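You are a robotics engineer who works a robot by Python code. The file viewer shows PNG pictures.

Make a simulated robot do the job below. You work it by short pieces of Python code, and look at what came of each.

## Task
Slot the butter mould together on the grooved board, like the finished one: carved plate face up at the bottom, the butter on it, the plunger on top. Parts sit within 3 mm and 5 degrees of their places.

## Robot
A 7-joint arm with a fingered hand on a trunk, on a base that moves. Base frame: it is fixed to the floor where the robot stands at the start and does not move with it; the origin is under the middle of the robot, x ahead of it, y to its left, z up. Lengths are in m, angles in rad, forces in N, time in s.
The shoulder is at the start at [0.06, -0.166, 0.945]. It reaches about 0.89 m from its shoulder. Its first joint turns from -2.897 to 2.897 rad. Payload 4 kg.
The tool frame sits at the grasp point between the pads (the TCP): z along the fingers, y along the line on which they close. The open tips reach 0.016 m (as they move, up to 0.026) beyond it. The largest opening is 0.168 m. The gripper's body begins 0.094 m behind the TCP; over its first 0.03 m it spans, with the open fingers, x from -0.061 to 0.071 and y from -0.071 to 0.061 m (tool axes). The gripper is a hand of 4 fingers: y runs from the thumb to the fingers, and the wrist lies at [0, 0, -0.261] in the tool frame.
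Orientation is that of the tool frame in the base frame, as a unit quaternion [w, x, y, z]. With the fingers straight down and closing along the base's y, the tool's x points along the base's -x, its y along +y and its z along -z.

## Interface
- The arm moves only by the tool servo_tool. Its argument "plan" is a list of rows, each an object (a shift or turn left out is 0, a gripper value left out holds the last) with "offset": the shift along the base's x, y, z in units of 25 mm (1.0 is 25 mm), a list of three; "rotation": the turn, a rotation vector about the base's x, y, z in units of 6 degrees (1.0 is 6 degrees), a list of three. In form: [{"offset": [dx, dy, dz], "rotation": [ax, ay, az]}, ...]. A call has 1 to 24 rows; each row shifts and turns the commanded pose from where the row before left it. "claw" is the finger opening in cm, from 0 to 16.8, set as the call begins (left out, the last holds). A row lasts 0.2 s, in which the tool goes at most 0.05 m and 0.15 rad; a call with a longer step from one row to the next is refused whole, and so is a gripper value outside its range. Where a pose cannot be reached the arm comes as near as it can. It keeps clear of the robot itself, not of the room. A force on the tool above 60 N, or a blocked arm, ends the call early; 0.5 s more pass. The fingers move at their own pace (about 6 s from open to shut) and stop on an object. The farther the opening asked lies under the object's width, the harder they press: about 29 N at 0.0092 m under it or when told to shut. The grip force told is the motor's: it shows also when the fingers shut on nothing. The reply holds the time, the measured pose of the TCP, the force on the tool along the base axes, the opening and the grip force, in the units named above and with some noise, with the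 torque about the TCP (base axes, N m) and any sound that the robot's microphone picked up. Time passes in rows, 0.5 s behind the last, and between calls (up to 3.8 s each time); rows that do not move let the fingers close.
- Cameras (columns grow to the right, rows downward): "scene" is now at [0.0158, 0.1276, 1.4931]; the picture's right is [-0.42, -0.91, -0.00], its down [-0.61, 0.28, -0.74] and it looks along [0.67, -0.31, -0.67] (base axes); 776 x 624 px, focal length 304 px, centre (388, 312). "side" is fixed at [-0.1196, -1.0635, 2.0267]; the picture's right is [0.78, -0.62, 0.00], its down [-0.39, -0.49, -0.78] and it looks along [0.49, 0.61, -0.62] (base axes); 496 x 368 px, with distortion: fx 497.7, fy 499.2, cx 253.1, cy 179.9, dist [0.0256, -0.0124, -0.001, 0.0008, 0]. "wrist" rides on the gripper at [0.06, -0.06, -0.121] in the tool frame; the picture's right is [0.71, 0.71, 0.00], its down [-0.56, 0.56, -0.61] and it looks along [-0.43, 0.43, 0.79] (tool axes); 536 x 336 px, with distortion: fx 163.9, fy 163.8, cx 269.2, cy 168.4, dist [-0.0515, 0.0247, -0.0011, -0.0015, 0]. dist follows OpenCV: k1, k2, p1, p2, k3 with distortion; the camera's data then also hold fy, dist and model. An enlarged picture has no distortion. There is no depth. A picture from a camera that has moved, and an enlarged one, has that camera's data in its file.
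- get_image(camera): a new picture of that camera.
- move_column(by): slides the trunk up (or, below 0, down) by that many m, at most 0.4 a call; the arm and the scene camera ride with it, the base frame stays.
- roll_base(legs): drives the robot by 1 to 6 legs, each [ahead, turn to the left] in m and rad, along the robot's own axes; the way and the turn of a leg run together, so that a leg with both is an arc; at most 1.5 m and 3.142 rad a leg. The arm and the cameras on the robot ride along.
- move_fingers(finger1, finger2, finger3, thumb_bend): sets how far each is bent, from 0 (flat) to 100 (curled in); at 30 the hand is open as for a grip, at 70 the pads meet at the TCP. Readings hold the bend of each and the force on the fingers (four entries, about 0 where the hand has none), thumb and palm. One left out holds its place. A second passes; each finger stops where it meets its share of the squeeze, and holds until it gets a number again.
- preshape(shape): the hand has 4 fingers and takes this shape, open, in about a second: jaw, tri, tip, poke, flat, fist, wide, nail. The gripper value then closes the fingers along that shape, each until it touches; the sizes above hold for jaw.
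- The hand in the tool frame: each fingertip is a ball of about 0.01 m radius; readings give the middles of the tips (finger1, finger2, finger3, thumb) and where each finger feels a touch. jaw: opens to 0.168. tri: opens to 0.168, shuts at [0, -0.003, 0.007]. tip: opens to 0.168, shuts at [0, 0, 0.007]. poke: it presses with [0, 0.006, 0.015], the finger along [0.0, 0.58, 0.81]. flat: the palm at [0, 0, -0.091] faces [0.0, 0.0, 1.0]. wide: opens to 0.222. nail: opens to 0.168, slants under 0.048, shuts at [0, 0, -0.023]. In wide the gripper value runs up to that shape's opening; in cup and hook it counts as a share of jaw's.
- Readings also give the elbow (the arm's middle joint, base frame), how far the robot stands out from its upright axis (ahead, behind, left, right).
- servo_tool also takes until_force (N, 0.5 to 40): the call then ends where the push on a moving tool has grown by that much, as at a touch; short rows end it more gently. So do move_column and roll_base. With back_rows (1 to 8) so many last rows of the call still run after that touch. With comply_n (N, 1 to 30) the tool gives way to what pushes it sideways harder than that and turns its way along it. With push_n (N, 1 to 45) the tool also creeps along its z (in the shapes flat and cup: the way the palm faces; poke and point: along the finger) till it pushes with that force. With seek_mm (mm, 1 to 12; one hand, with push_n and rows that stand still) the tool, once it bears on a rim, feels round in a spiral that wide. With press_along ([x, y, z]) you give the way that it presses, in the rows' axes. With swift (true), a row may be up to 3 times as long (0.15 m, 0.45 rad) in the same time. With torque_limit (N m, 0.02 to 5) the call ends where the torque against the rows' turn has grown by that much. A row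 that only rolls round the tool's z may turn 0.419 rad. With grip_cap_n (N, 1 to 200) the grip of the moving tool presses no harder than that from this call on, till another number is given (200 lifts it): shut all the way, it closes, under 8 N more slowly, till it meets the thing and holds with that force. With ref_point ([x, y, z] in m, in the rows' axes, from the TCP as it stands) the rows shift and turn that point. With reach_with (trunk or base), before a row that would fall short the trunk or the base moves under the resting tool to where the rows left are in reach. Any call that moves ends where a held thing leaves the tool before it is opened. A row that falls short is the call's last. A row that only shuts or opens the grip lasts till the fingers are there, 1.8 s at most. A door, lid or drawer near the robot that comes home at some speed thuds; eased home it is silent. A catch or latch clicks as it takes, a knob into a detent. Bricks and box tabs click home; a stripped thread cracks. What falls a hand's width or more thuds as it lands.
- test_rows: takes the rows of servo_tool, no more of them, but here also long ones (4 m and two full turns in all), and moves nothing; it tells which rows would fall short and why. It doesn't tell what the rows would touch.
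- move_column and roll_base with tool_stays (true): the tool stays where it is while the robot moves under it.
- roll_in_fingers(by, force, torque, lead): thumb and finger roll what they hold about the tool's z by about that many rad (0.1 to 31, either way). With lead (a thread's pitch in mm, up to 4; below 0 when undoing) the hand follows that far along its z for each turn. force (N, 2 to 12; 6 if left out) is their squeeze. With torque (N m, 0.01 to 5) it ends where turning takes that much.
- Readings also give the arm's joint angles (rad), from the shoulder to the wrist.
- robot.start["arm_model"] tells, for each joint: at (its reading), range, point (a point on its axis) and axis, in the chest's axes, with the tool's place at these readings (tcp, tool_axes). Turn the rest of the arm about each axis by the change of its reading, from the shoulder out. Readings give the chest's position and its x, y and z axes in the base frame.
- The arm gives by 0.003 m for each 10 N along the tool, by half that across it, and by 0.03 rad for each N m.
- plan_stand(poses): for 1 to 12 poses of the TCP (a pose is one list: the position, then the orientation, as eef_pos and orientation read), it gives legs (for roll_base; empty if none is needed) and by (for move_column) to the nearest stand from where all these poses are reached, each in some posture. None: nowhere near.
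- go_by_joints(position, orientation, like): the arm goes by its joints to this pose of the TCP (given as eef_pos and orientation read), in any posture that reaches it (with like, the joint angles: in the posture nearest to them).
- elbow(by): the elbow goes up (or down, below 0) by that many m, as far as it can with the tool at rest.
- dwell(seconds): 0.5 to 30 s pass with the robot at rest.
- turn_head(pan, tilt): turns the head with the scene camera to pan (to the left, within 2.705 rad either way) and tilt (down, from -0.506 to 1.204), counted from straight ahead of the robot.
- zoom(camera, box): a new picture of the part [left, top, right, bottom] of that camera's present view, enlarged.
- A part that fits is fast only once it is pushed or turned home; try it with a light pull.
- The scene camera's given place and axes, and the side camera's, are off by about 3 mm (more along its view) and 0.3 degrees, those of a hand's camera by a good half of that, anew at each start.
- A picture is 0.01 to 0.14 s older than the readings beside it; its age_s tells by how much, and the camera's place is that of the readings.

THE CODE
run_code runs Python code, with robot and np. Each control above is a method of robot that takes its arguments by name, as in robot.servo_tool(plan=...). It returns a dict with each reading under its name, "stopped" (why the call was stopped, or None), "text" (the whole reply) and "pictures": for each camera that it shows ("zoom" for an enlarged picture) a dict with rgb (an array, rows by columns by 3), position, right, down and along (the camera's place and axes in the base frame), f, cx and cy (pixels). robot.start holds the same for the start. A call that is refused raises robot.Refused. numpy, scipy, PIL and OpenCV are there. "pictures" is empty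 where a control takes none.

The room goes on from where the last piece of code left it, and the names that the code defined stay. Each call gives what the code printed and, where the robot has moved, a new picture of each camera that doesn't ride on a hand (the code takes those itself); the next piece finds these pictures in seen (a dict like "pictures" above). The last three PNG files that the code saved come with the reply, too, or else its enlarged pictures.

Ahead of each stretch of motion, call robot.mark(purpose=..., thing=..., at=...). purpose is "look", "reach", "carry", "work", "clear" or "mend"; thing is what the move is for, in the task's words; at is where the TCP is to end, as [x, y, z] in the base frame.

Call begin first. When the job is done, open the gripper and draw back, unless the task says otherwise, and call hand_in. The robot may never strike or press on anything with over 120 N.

Request:
begin()

```text
The code runs in /workdir/runs/start0.
time_s: 0.0
eef_pos: [0.2623, -0.2861, 1.1732]
orientation: [0.0, -0.001, 1.0, -0.001]
force: [-0.4, 0.2, 0.1]
torque: [-0.02, -0.04, 0.01]
grip_width: 0.1681
grasp_force: 0.0
shape: jaw
bend: [30.0, 30.0, 30.0, 30.0]
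finger forces: [0.1, 0.0, 0.1, 0.1, 0.0, 0.1]
fingertips: [[0.0935, 0.0006, 0.0072], [-0.0004, 0.092, 0.007], [-0.0931, -0.0004, 0.0079], [-0.0002, -0.093, 0.0068]]
joint angles: [1.571, -1.037, -0.195, 1.363, 0.0, 1.974, -2.107]
elbow: [0.0481, -0.1576, 1.2905]
trunk travel left (down, up): [-0.509, 0.081]
robot x, y, heading: [-0.0001, 0.0004, -0.0]
stands out: [0.366, 0.255, 0.267, 0.39]
chest position: [0.0005, -0.0003, 1.0255]
chest axes: [[1.0, 0.0, 0.0], [0.0, 1.0, 0.0001], [0.0, -0.0001, 1.0]]
head pan, tilt: [-0.436, 0.731]
at 0 s; pictures: scene, side
```

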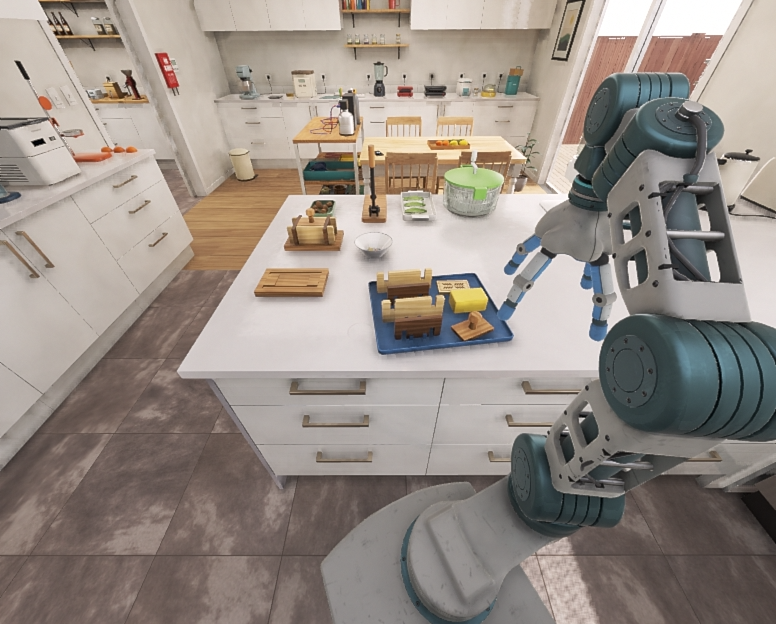

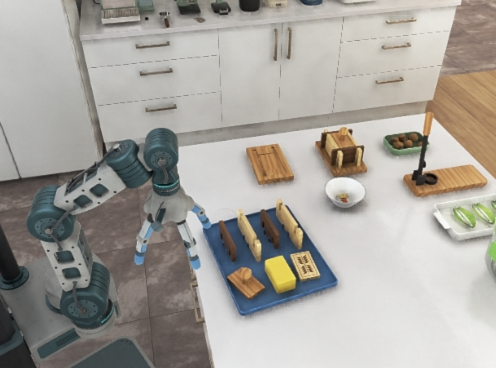

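```python
from PIL import Image
print(robot.start.keys())
print(robot.start['arm_model'])
def save(p,name,scale=1):
    im=Image.fromarray(p['rgb'].astype(np.uint8))
    if scale!=1: im=im.resize((int(im.width*scale),int(im.height*scale)),Image.LANCZOS)
    im.save(name)
Z={}
def zoom(cam,box,name):
    r=robot.zoom(camera=cam,box=box); p=r['pictures']['zoom']; Z[name]=p; save(p,name+'.png'); 
    print(name,p['rgb'].shape,{k:v for k,v in p.items() if k!='rgb'}); return p
zoom('scene',[360,250,520,370],'s_tray')
zoom('scene',[275,200,355,260],'s_fin')
zoom('scene',[245,245,345,320],'s_board')
```

```text
dict_keys(['stopped', 'text', 'time_s', 'eef_pos', 'orientation', 'force', 'torque', 'grip_width', 'grasp_force', 'shape', 'bend', 'finger forces', 'fingertips', 'joint angles', 'elbow', 'trunk travel left (down, up)', 'robot x, y, heading', 'stands out', 'chest position', 'chest axes', 'head pan, tilt', 'pictures', 'arm_model'])
{'at': [1.57097, -1.0362, -0.19495, 1.36258, 0.00017, 1.97397, -2.10591], 'range': [[-2.86234, 2.86234], [-2.35619, 2.35619], [-1.46608, 2.05949], [0.03491, 2.56563], [-1.46608, 1.46608], [-2.00713, 2.00713], [-3.00197, 3.00197]], 'point': [[0.06, 0.0001, -0.1597], [0.06, -0.1659, -0.0797], [0.06, -0.1659, 0.0001], [0.0466, -0.158, 0.2643], [0.2019, -0.25, 0.3804], [0.2611, -0.2851, 0.4098], [0.2611, -0.2851, 0.3398]], 'axis': [[0.0, -0.0001, -1.0], [0.0, -0.0001, -1.0], [0.5098, 0.8603, -0.0001], [0.5098, 0.8603, -0.0001], [0.3375, -0.2001, -0.9198], [0.5099, 0.8602, 0.0], [0.0, 0.0, -1.0]], 'slides': [False, False, False, False, False, False, False], 'tcp': [0.2611, -0.2851, 0.149], 'tool_axes': [[-1.0, 0.0, 0.0], [0.0, 1.0, 0.0], [0.0, 0.0, -1.0]]}
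s_tray (624, 776, 3) {'position': array([0.0158, 0.1276, 1.4931]), 'right': array([-4.222e-01, -9.065e-01, -1.000e-04]), 'down': array([-0.6053,  0.282 , -0.7444]), 'along': array([ 0.6748, -0.3143, -0.6677]), 'f': 1474.3, 'cx': 135.8, 'cy': 321.7, 'age_s': 0.037}
s_fin (624, 776, 3) {'position': array([0.0158, 0.1276, 1.4931]), 'right': array([-4.222e-01, -9.065e-01, -1.000e-04]), 'down': array([-0.6053,  0.282 , -0.7444]), 'along': array([ 0.6748, -0.3143, -0.6677]), 'f': 2948.7, 'cx': 1096.1, 'cy': 1107.4, 'age_s': 0.037}
s_board (624, 776, 3) {'position': array([0.0158, 0.1276, 1.4931]), 'right': array([-4.222e-01, -9.065e-01, -1.000e-04]), 'down': array([-0.6053,  0.282 , -0.7444]), 'along': array([ 0.6748, -0.3143, -0.6677]), 'f': 2358.9, 'cx': 1109.7, 'cy': 540.9, 'age_s': 0.037}
at 0 s; pictures: s_tray.png, s_fin.png, s_board.png
```

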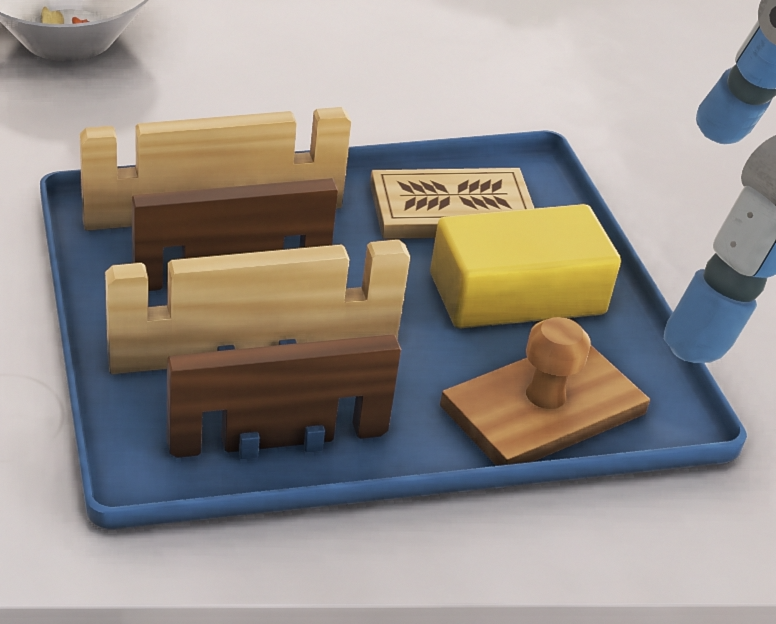

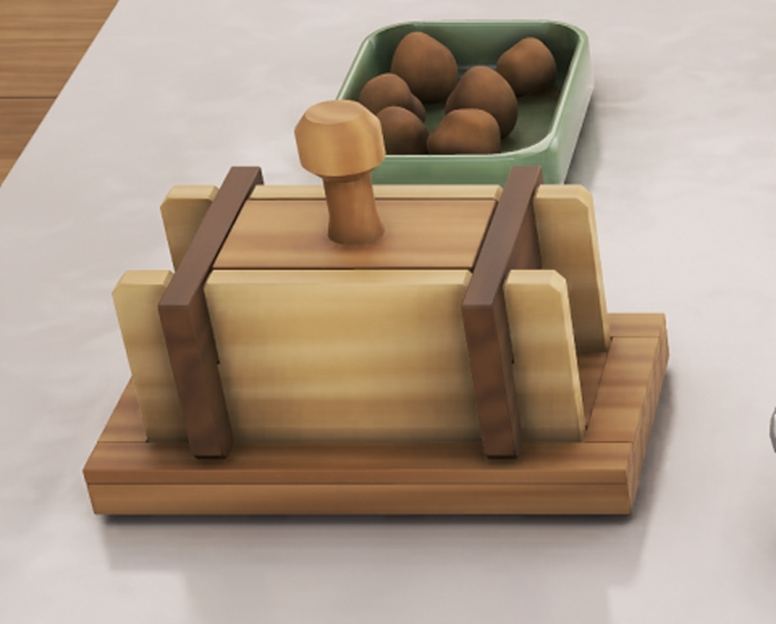

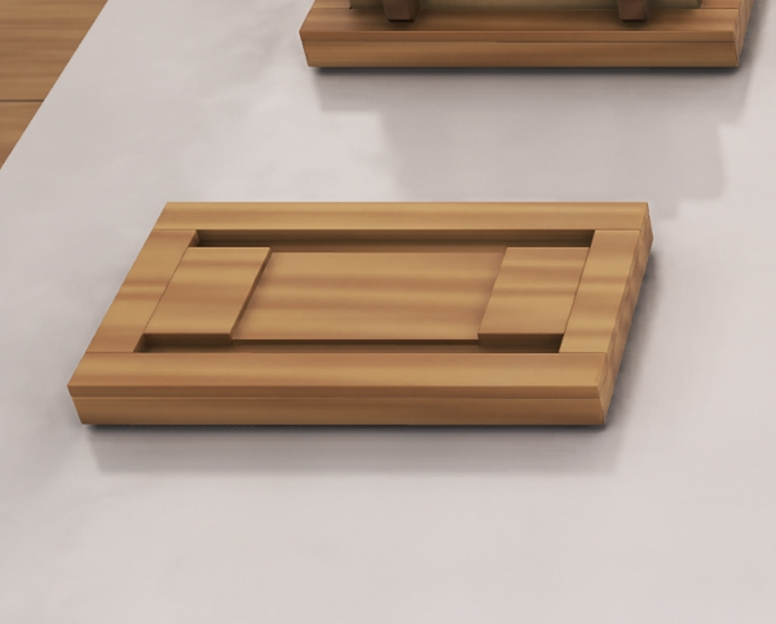

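```python
zoom('side',[195,190,345,320],'d_tray')
zoom('side',[305,115,385,185],'d_fin')
zoom('side',[235,135,305,190],'d_board')
for k,p in robot.start['pictures'].items(): print(k,{a:b for a,b in p.items() if a!='rgb'})
```

```text
d_tray (369, 496, 3) {'position': array([-0.1196, -1.0635,  2.0267]), 'right': array([ 0.7808, -0.6248,  0.    ]), 'down': array([-0.389 , -0.486 , -0.7826]), 'along': array([ 0.489 ,  0.611 , -0.6225]), 'f': 1418.1, 'cx': 199.9, 'cy': -28.8, 'age_s': 0.021}
d_fin (369, 496, 3) {'position': array([-0.1196, -1.0635,  2.0267]), 'right': array([ 0.7808, -0.6248,  0.    ]), 'down': array([-0.389 , -0.486 , -0.7826]), 'along': array([ 0.489 ,  0.611 , -0.6225]), 'f': 2631.6, 'cx': -237.1, 'cy': 341.7, 'age_s': 0.021}
d_board (369, 496, 3) {'position': array([-0.1196, -1.0635,  2.0267]), 'right': array([ 0.7808, -0.6248,  0.    ]), 'down': array([-0.389 , -0.486 , -0.7826]), 'along': array([ 0.489 ,  0.611 , -0.6225]), 'f': 3348.9, 'cx': 134.2, 'cy': 301.0, 'age_s': 0.021}
scene {'position': array([0.0158, 0.1276, 1.4931]), 'right': array([-4.222e-01, -9.065e-01, -1.000e-04]), 'down': array([-0.6053,  0.282 , -0.7444]), 'along': array([ 0.6748, -0.3143, -0.6677]), 'f': 304.0, 'cx': 388.0, 'cy': 312.0, 'age_s': 0.037}
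wrist {'position': array([ 0.2009, -0.345 ,  1.2968]), 'right': array([-7.055e-01,  7.087e-01,  3.000e-04]), 'down': array([0.5592, 0.5563, 0.6147]), 'along': array([ 0.4355,  0.4338, -0.7887]), 'f': 163.9, 'cx': 269.2, 'cy': 168.4, 'fy': 163.8, 'dist': array([-0.0515,  0.0247, -0.0011, -0.0015,  0.    ]), 'model': 'radial', 'age_s': 0.041}
side {'position': array([-0.1196, -1.0635,  2.0267]), 'right': array([ 0.7808, -0.6248,  0.    ]), 'down': array([-0.389 , -0.486 , -0.7826]), 'along': array([ 0.489 ,  0.611 , -0.6225]), 'f': 497.7, 'cx': 253.1, 'cy': 179.9, 'fy': 499.2, 'dist': array([ 0.0256, -0.0124, -0.001 ,  0.0008,  0.    ]), 'model': 'radial', 'age_s': 0.021}
at 0 s; pictures: d_tray.png, d_fin.png, d_board.png
```

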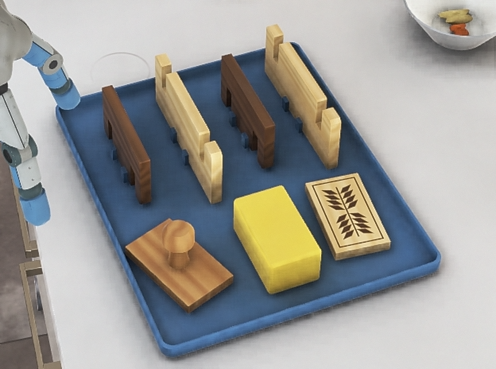

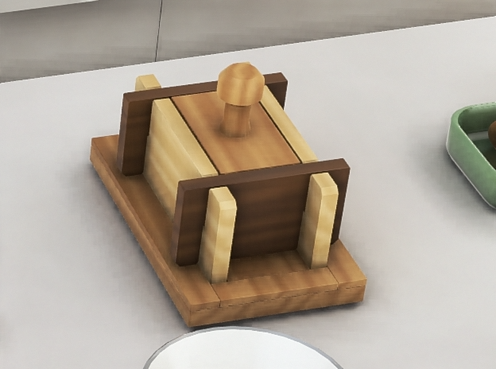

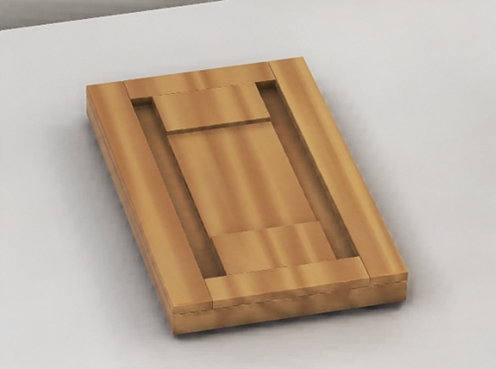

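```python
import cv2
def ray(p,uv):
    u,v=uv
    if 'dist' in p and p['dist'] is not None:
        K=np.array([[p['f'],0,p['cx']],[0,p.get('fy',p['f']),p['cy']],[0,0,1]])
        x,y=cv2.undistortPointsIter(np.array([[[u,v]]],float),K,np.array(p['dist']),None,None,(3,100,1e-10))[0,0]
    else:
        x=(u-p['cx'])/p['f']; y=(v-p['cy'])/p['f']
    d=p['right']*x+p['down']*y+p['along']
    return np.array(p['position']),d/np.linalg.norm(d)
def proj(p,P):
    P=np.atleast_2d(P)-p['position']
    c=np.c_[P@p['right'],P@p['down'],P@p['along']]
    x=c[:,0]/c[:,2];y=c[:,1]/c[:,2]
    if 'dist' in p:
        k1,k2,p1,p2,k3=p['dist']; r=x*x+y*y; s=1+k1*r+k2*r*r+k3*r**3
        x,y=x*s+2*p1*x*y+p2*(r+2*x*x), y*s+p1*(r+2*y*y)+2*p2*x*y
    return np.c_[x*p['f']+p['cx'],y*p.get('fy',p['f'])+p['cy']]
def tri(*obs):
    A=np.zeros((3,3));b=np.zeros(3);R=[]
    for n,uv in obs:
        o,d=ray(Z[n],uv);M=np.eye(3)-np.outer(d,d);A+=M;b+=M@o;R.append((M,o))
    P=np.linalg.solve(A,b)
    return P,max(np.linalg.norm(M@(P-o)) for M,o in R)
def onz(n,uv,z):
    o,d=ray(Z[n] if isinstance(n,str) else n,uv);return o+d*(z-o[2])/d[2]
np.set_printoptions(precision=4,suppress=True,linewidth=150)
for nm,a,b in [('near-left top',(67,386),(87,85)),('far-left top',(166,202),(303,57)),('far right top',(648,202),(408,272)),('near right top',(598,386),(171,307)),('near right bot',(604,424),(173,335)),
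  ('groove near L',(133,352),(131,98)),('groove near R',(559,352),(204,279)),('groove far L',(196,230),(275,80)),('groove far R',(595,230),(360,256))]:
    print(nm,*tri(('s_board',a),('d_board',b)))
print('tray')
for nm,a,b in [('butter top nr',(620,260),(268,270)),('butter top fr',(588,206),(321,254)),('plate fl',(372,170),(306,183)),('plate fr',(520,168),(389,241)),('plate nl',(384,226),(306,183)),('plunger',(504,458),(125,246)),('plunger',(649,399),(187,305)),('dark1 top near R',(401,348),(137,164)),('dark1 top near L',(170,371),(102,88))]:
    print(nm,*tri(('s_tray',a),('d_tray',b)))
```

```text
near-left top [0.849  0.1908 0.923 ] 0.0017181984437125918
far-left top [0.9661 0.136  0.9221] 0.0013736690844071333
far right top [ 0.8766 -0.0528  0.9226] 0.0009526722179833506
near right top [0.7581 0.0024 0.9239] 0.00048196603892574795
near right bot [0.7597 0.0025 0.9038] 0.0005954083254493819
groove near L [0.8601 0.1642 0.9235] 0.0017675011467782203
groove near R [0.7872 0.0103 0.9232] 0.0007339848491721185
groove far L [0.9374 0.1277 0.9229] 0.0013106999261420298
groove far R [ 0.8659 -0.0263  0.9225] 0.0010263723750822643
tray
butter top nr [ 0.4931 -0.406   0.9474] 0.003030637050556389
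butter top fr [ 0.5457 -0.4233  0.9462] 0.0015808232901037345
plate fl [ 0.6215 -0.3274  0.9365] 0.016939785177136034
plate fr [ 0.6272 -0.4376  0.9178] 0.0004944467168327924
plate nl [ 0.6155 -0.3248  0.9157] 0.00016338914912523124
plunger [ 0.4157 -0.2746  0.9169] 0.0013856767735457294
plunger [ 0.4182 -0.3726  0.9179] 0.0011486914472813258
dark1 top near R [ 0.4636 -0.2336  0.9718] 0.0018728903500121244
dark1 top near L [ 0.5013 -0.1184  0.9702] 0.0009374567103678572
at 0 s; pictures: none, as the robot has not moved
```

```python
from scipy.spatial.transform import Rotation as Rot
Z['scene0']=robot.start['pictures']['scene'];Z['side0']=robot.start['pictures']['side'];Z['wrist0']=robot.start['pictures']['wrist']
a=onz('scene0',(178,372),0.902);b=onz('scene0',(598,370),0.902);print(a,b)
e=(b-a)/np.linalg.norm(b-a);n=np.array([-e[1],e[0],0]);print(e,n,np.degrees(np.arctan2(n[1],n[0])),a@n)
print('cab bottom',[ (z,onz('scene0',(400,475),z)@n) for z in (0,0.1)])
for uv in [(321,565),(380,510),(440,485),(470,483),(520,565),(550,620),(335,620)]:
    print(uv,[onz('scene0',uv,z)[:2] for z in (0.2,0.3)])
def Rdown(yaw):
    # tool y axis points along base direction yaw (rad)
    y=np.array([np.cos(yaw),np.sin(yaw),0]);z=np.array([0,0,-1.]);x=np.cross(y,z)
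    return np.c_[x,y,z]
def quat(R):
    q=Rot.from_matrix(R).as_quat();return [float(q[3]),*map(float,q[:3])]
def Rq(q): return Rot.from_quat([*q[1:],q[0]]).as_matrix()
D=np.radians
def pose(p,yaw): return [*map(float,p),*quat(Rdown(D(yaw)))]
poses=[pose([0.862,0.069,0.93],155),pose([0.895,0.054,1.08],155),pose([0.885,0.12,1.08],65),pose([0.885,0.12,0.98],65),pose([0.485,-0.18,0.96],162),pose([0.42,-0.32,0.95],120),pose([0.62,-0.38,0.915],162),pose([0.485,-0.18,1.08],162)]
print(robot.plan_stand(poses=poses))
save(Z['wrist0'],'w0.png',2)
```

```text
[0.6304 0.3943 0.902 ] [ 0.2112 -0.5196  0.902 ]
[-0.4169 -0.9089  0.    ] [ 0.9089 -0.4169  0.    ] -24.642030591297598 0.40860767200255727
cab bottom [(0, np.float64(0.5015613996664745)), (0.1, np.float64(0.4653680555739044))]
(321, 565) [array([0.2811, 0.2483]), array([0.2606, 0.239 ])]
(380, 510) [array([0.343 , 0.0078]), array([0.3177, 0.0171])]
(440, 485) [array([ 0.3216, -0.2384]), array([ 0.298 , -0.2101])]
(470, 483) [array([ 0.2782, -0.3487]), array([ 0.2579, -0.3119])]
(520, 565) [array([ 0.0035, -0.3478]), array([ 0.0044, -0.311 ])]
(550, 620) [array([-0.1328, -0.3377]), array([-0.1213, -0.3017])]
(335, 620) [array([0.1387, 0.2453]), array([0.1292, 0.2362])]
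{'stopped': None, 'text': 'legs: None\nby: None', 'legs': None, 'by': None, 'pictures': {}}
at 0 s; pictures: scene, side, w0.png
```

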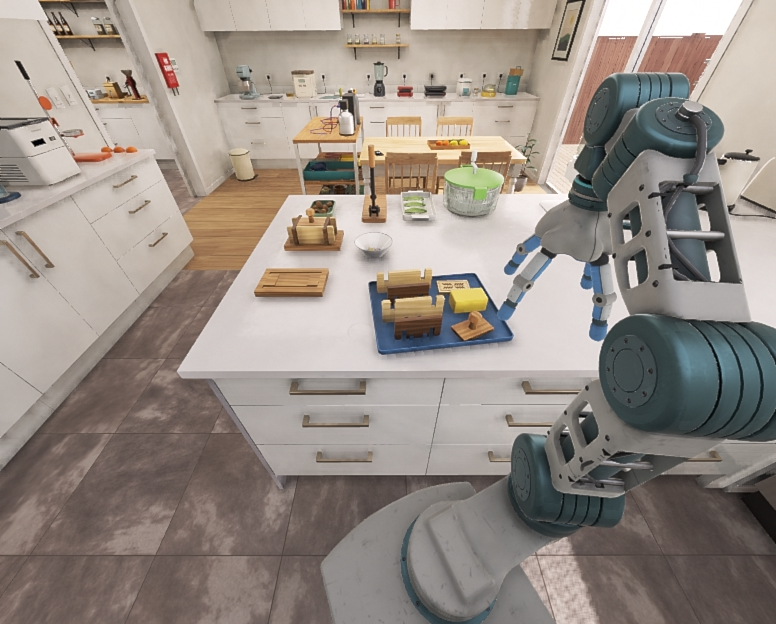

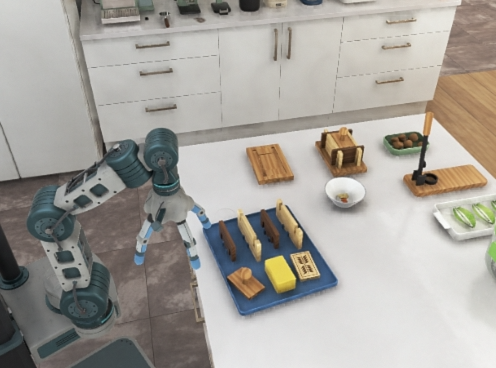

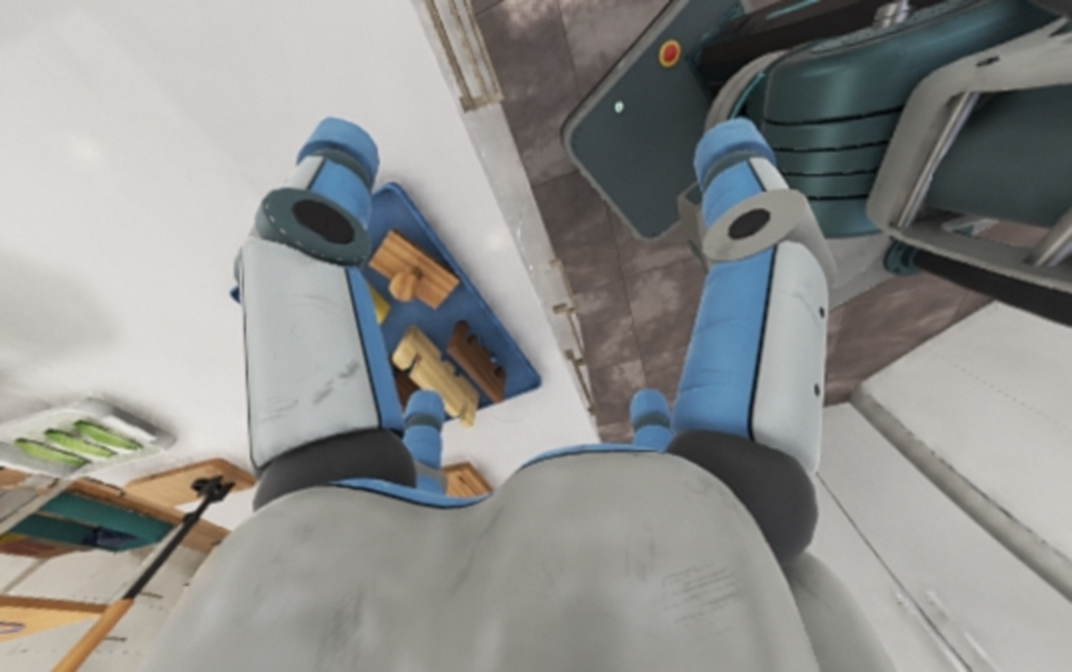

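```python
for i,p in enumerate(poses): print(i,robot.plan_stand(poses=[p])['text'].replace('\n',' '))
print(robot.plan_stand(poses=[poses[0],poses[6]])['text'])
print(robot.plan_stand(poses=[poses[0],poses[3],poses[4],poses[5],poses[6]])['text'])
for uv in [(562,135),(645,240),(690,10)]:
    print(uv,[onz('wrist0',np.array(uv)/2,z)[:2] for z in (0.15,0.2,0.25,0.3,0.35)])
zoom('wrist',[230,0,500,170],'w_base')
zoom('side',[0,120,300,368],'d_robot')
```

```text
0 legs: [[0.0, 0.785], [0.4243, 0.0], [0.0, 0.262]] by: 0.0
1 legs: [[0.0, 0.494], [1.1074, 0.0], [0.0, -1.018]] by: 0.0
2 legs: [[0.0, 0.628], [1.0201, 0.0], [0.0, -0.89]] by: 0.0
3 legs: [[0.0, 0.852], [0.7973, 0.0], [0.0, -0.59]] by: 0.0
4 legs: [] by: 0.0
5 legs: [] by: 0.0
6 legs: [[0.0, -1.107], [0.1677, 0.0], [0.0, 2.154]] by: 0.0
7 legs: [[0.075, 0.0], [0.0, 0.262]] by: 0.0
legs: [[0.15, 0.0], [0.0, 1.047]]
by: 0.0
legs: [[0.0, 0.588], [0.2704, 0.0], [0.0, 0.459]]
by: 0.0
(562, 135) [array([ 0.234 , -0.2098]), array([ 0.2326, -0.2157]), array([ 0.2311, -0.2216]), array([ 0.2297, -0.2275]), array([ 0.2283, -0.2334])]
(645, 240) [array([0.2445, 0.246 ]), array([0.2426, 0.2203]), array([0.2407, 0.1945]), array([0.2388, 0.1687]), array([0.2369, 0.143 ])]
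(690, 10) [array([-0.1809, -0.1806]), array([-0.1643, -0.1878]), array([-0.1476, -0.195 ]), array([-0.131 , -0.2021]), array([-0.1144, -0.2093])]
w_base (332, 536, 3) {'position': array([ 0.2009, -0.345 ,  1.2968]), 'right': array([-0.7055,  0.7087,  0.0003]), 'down': array([0.5592, 0.5563, 0.6147]), 'along': array([ 0.4355,  0.4338, -0.7887]), 'f': 311.9, 'cx': 84.1, 'cy': 328.0, 'age_s': 0.041}
d_robot (369, 496, 3) {'position': array([-0.1196, -1.0635,  2.0267]), 'right': array([ 0.7808, -0.6248,  0.    ]), 'down': array([-0.389 , -0.486 , -0.7826]), 'along': array([ 0.489 ,  0.611 , -0.6225]), 'f': 743.8, 'cx': 378.6, 'cy': 89.1, 'age_s': 0.021}
at 0 s; pictures: scene, side, w_base.png, d_robot.png
```

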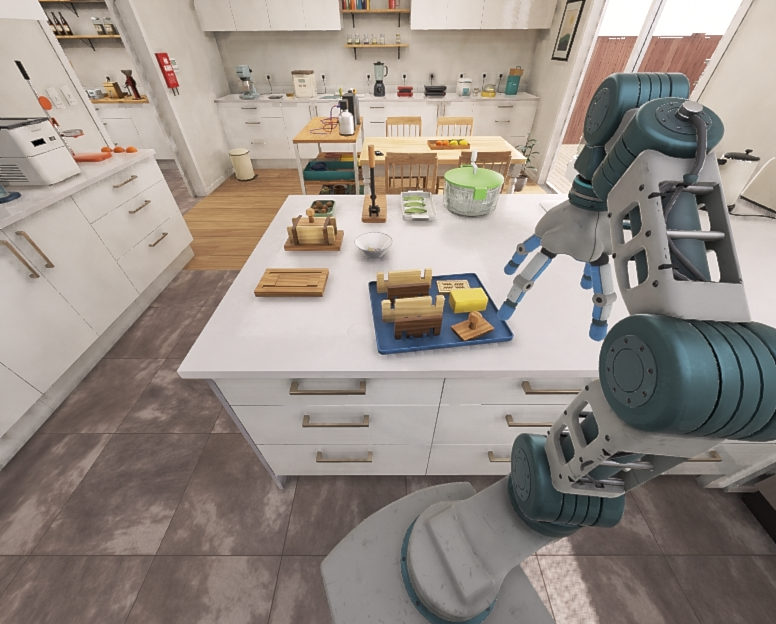

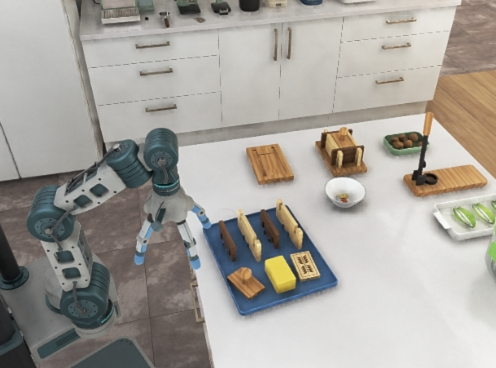

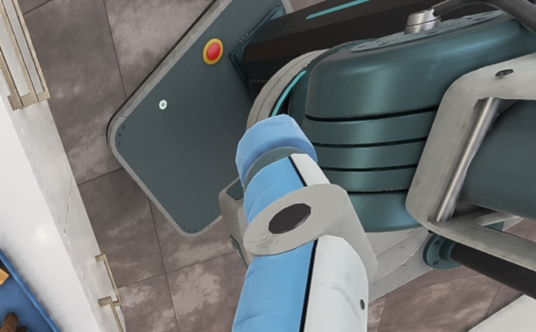

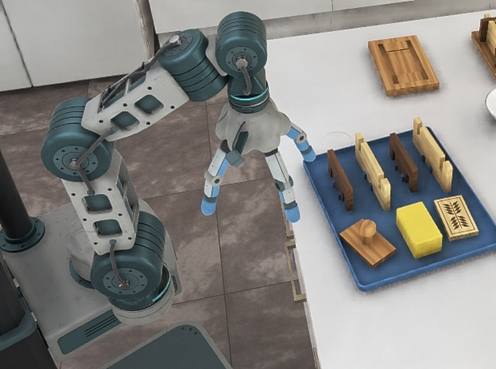

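```python
def zoom(cam,box,name,sv=True):
    r=robot.zoom(camera=cam,box=box); p=r['pictures']['zoom']; Z[name]=p
    if sv: save(p,name+'.png')
    return p
zoom('side',[208,195,290,270],'d_wA',False);zoom('side',[240,190,322,255],'d_wB',False)
zoom('side',[220,245,300,305],'d_pl',False)
zoom('scene',[368,262,460,345],'s_walls');zoom('scene',[425,272,510,345],'s_parts')
p=zoom('side',[255,240,330,298],'d_bp',False);save(p,'d_bp.png',2)
t=np.array([-n[1],n[0],0])
for z in (0.82,0.55,0.25): print([ (onz('w_base',uv,z)@n).round(3) for uv in [(47,98),(104,258),(118,298)]])
def sim(legs,x=0,y=0,h=0):
    mx=0
    for a,tu in legs:
        for i in range(100):
            h+=tu/200;x+=a/100*np.cos(h);y+=a/100*np.sin(h);h+=tu/200
            for cx,cy in [(.215,.19),(.215,-.19),(-.215,.19),(-.215,-.19)]:
                P=np.array([x+cx*np.cos(h)-cy*np.sin(h),y+cx*np.sin(h)+cy*np.cos(h),0]);mx=max(mx,P@n+0.04)
    P=np.array([x,y,0]);return P@n,P@t,np.degrees(h)+24.64,mx,x,y
for L in ([[0,1.0],[0.19,0],[0.09,-1.43],[0.035,0]],[[0,1.0],[0.17,0],[0.13,-1.43],[0.015,0]],[[0,0.96],[0.215,0],[0.06,-1.39],[0.045,0]]):
    print(L,np.array(sim(L)))
```

```text
[np.float64(0.374), np.float64(0.374), np.float64(0.375)]
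[np.float64(0.4), np.float64(0.402), np.float64(0.403)]
[np.float64(0.43), np.float64(0.432), np.float64(0.433)]
[[0, 1.0], [0.19, 0], [0.09, -1.43], [0.035, 0]] [0.124  0.2422 0.0028 0.379  0.2137 0.1685]
[[0, 1.0], [0.17, 0], [0.13, -1.43], [0.015, 0]] [0.1288 0.2465 0.0028 0.3906 0.2199 0.1703]
[[0, 0.96], [0.215, 0], [0.06, -1.39], [0.045, 0]] [0.1261 0.2469 0.0028 0.3815 0.2176 0.1718]
at 0 s; pictures: s_walls.png, s_parts.png, d_bp.png
```

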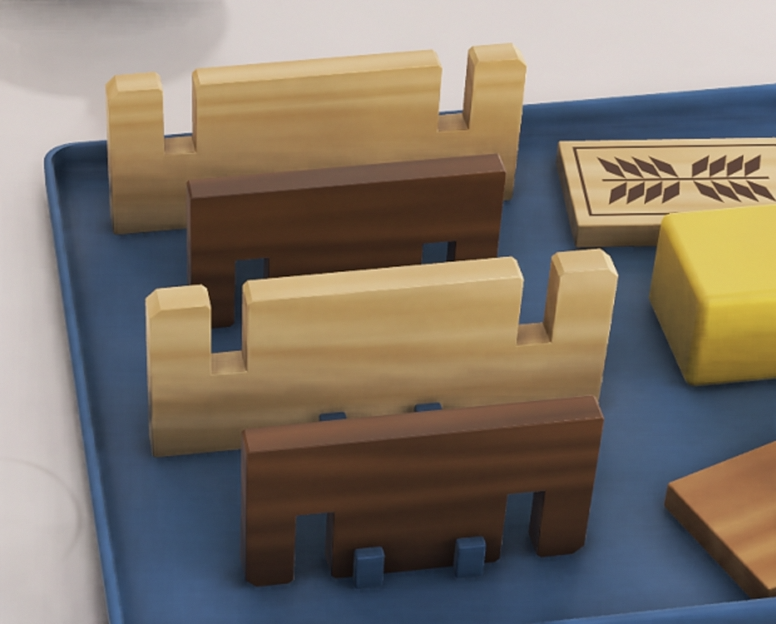

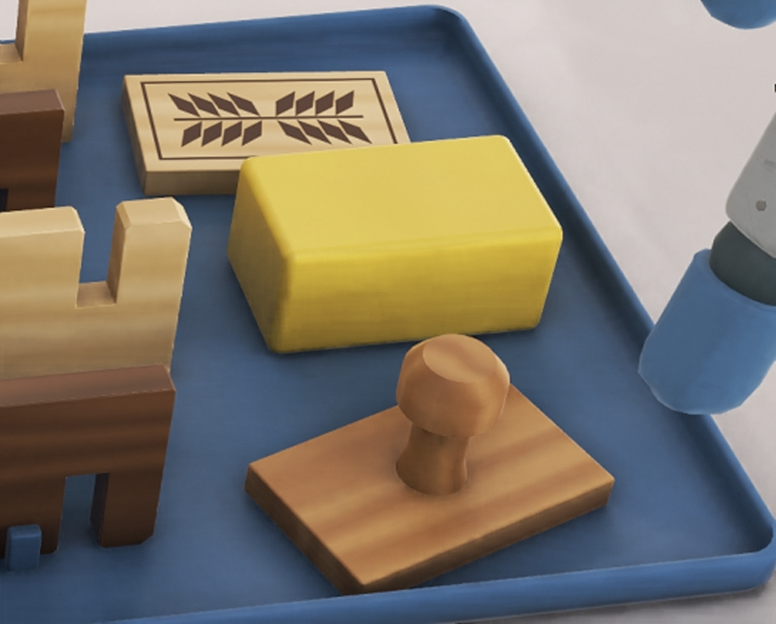

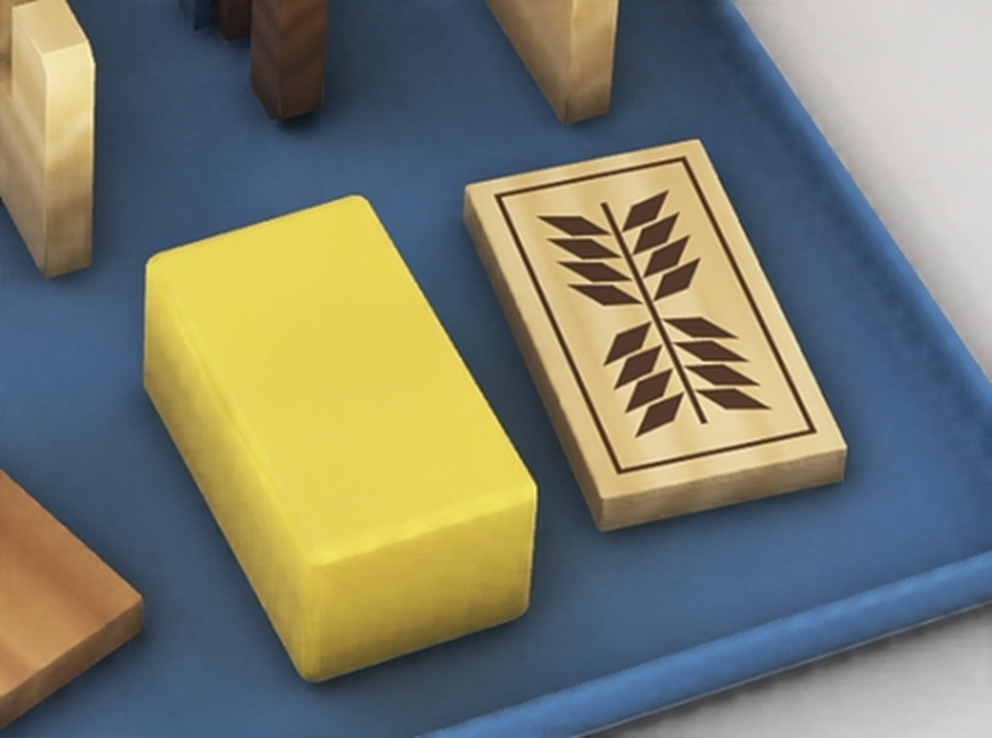

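```python
L=[[0,1.0],[0.19,0],[0.09,-1.43],[0.045,0]]
s=sim(L);h=D(-24.64)
end=[s[4]+0.2623*np.cos(h)+0.2861*np.sin(h),s[5]+0.2623*np.sin(h)-0.2861*np.cos(h),1.253]
robot.mark(purpose='reach',thing='mould parts on the tray and the grooved board',at=[float(v) for v in end])
r=robot.move_column(by=0.08);print(r['stopped'])
r=robot.roll_base(legs=L);print(r['stopped'])
r=robot.turn_head(pan=-0.3,tilt=0.85);print(r['text'])
last=r
```

```text
None
None
time_s: 11.2
eef_pos: [0.3458, -0.2023, 1.2543]
orientation: [0.0, 0.214, 0.977, 0.0]
force: [-1.1, -0.1, 0.7]
torque: [0.01, 0.01, -0.01]
grip_width: 0.1681
grasp_force: 0.1
shape: jaw
bend: [30.0, 30.0, 30.0, 30.0]
finger forces: [0.0, 0.1, 0.0, 0.0, 0.0, 0.0]
fingertips: [[0.0935, 0.0006, 0.0072], [-0.0004, 0.092, 0.007], [-0.0931, -0.0004, 0.0079], [-0.0002, -0.093, 0.0068]]
joint angles: [1.567, -1.03, -0.195, 1.361, 0.0, 1.977, -2.108]
elbow: [0.2033, 0.0023, 1.3674]
trunk travel left (down, up): [-0.589, 0.001]
robot x, y, heading: [0.2273, 0.1643, -0.433]
stands out: [0.366, 0.26, 0.267, 0.391]
chest position: [0.2278, 0.1636, 1.1059]
chest axes: [[0.9083, -0.4184, 0.0], [0.4184, 0.9083, 0.0001], [-0.0001, 0.0, 1.0]]
head pan, tilt: [-0.3, 0.85]
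at 11 s; pictures: scene, side
```

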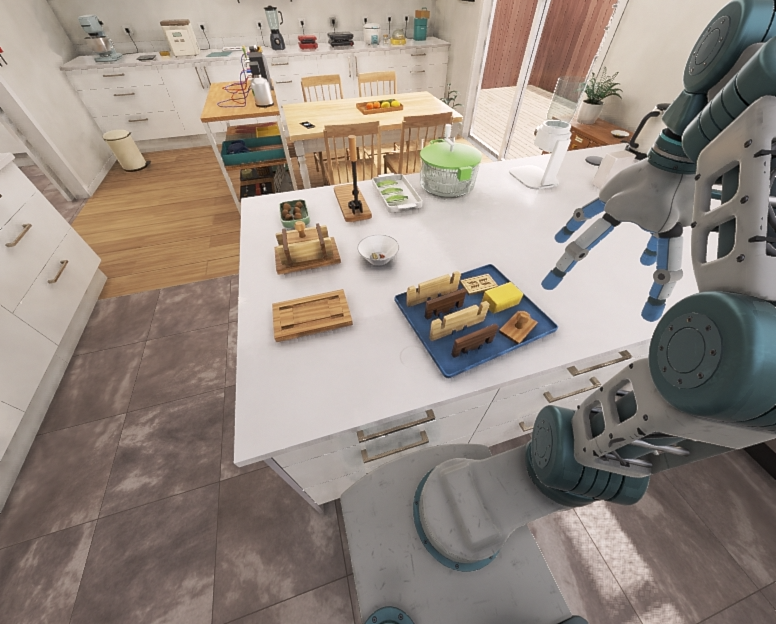

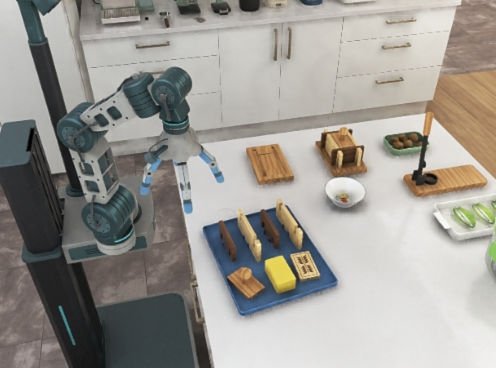

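```python
Z['scene1']=seen['scene']
zoom('scene',[265,280,361,352],'t_board');zoom('scene',[265,212,350,280],'t_fin');zoom('scene',[452,266,548,350],'t_parts');zoom('scene',[398,264,506,362],'t_walls',False)
zoom('scene',[530,180,700,330],'t_hand',False);zoom('side',[130,130,240,220],'d_hand',False)
print({k:v for k,v in Z['t_board'].items() if k!='rgb'})
hand1=last
```

```text
{'position': array([0.2997, 0.2858, 1.563 ]), 'right': array([-0.6677, -0.7444, -0.0001]), 'down': array([-0.5593,  0.5017, -0.6599]), 'along': array([ 0.4913, -0.4406, -0.7513]), 'f': 2457.2, 'cx': 994.2, 'cy': 279.7, 'age_s': 0.045}
at 11 s; pictures: t_board.png, t_fin.png, t_parts.png
```

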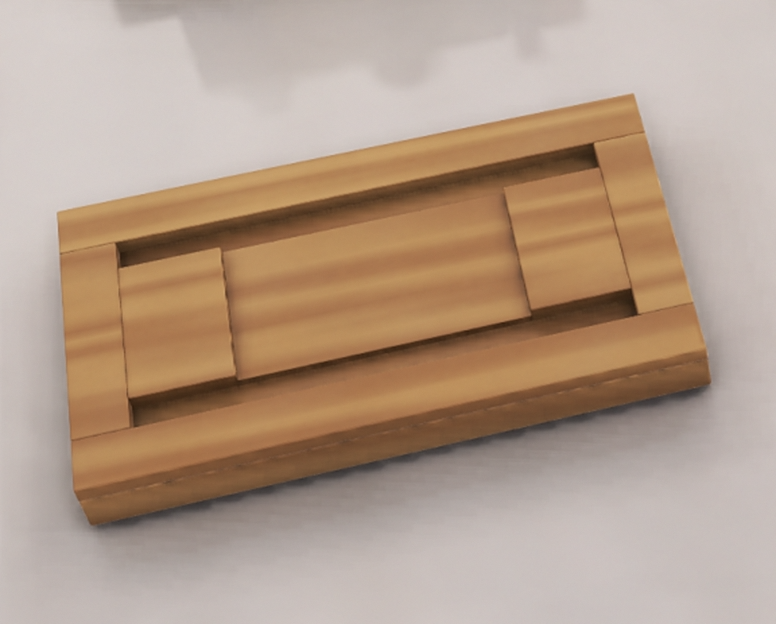

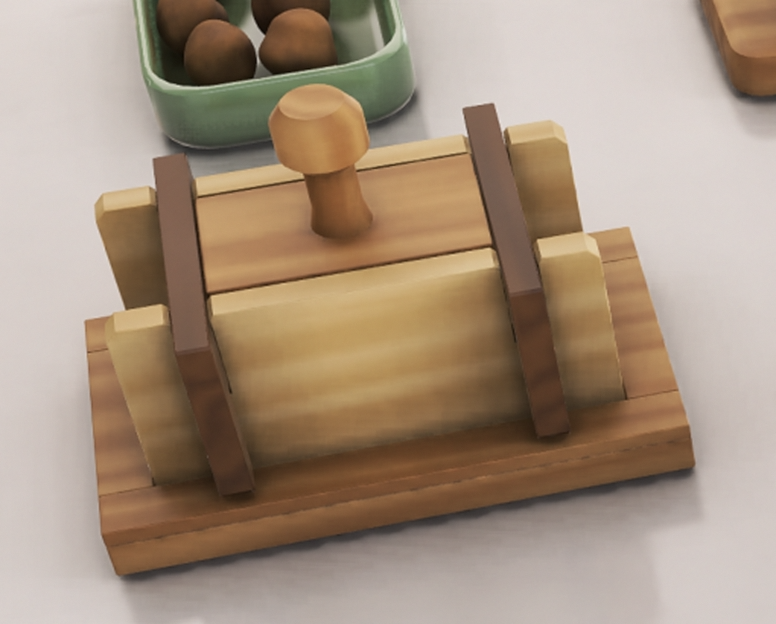

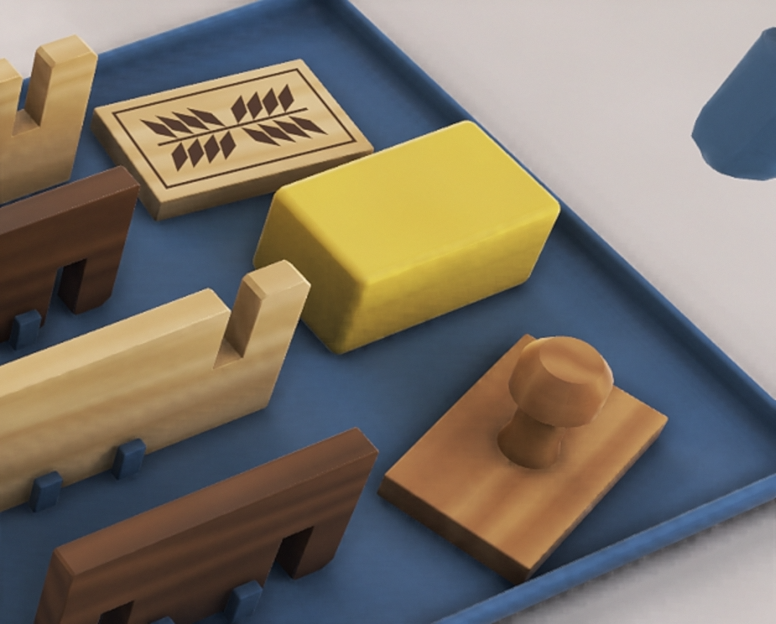

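```python
save(Z['t_walls'],'a.png');save(Z['t_hand'],'b.png')
Z['wrist1']=robot.get_image(camera='wrist')['pictures']['wrist'];save(Z['wrist1'],'c.png',2)
```

```text
at 11 s; pictures: a.png, b.png, c.png
```

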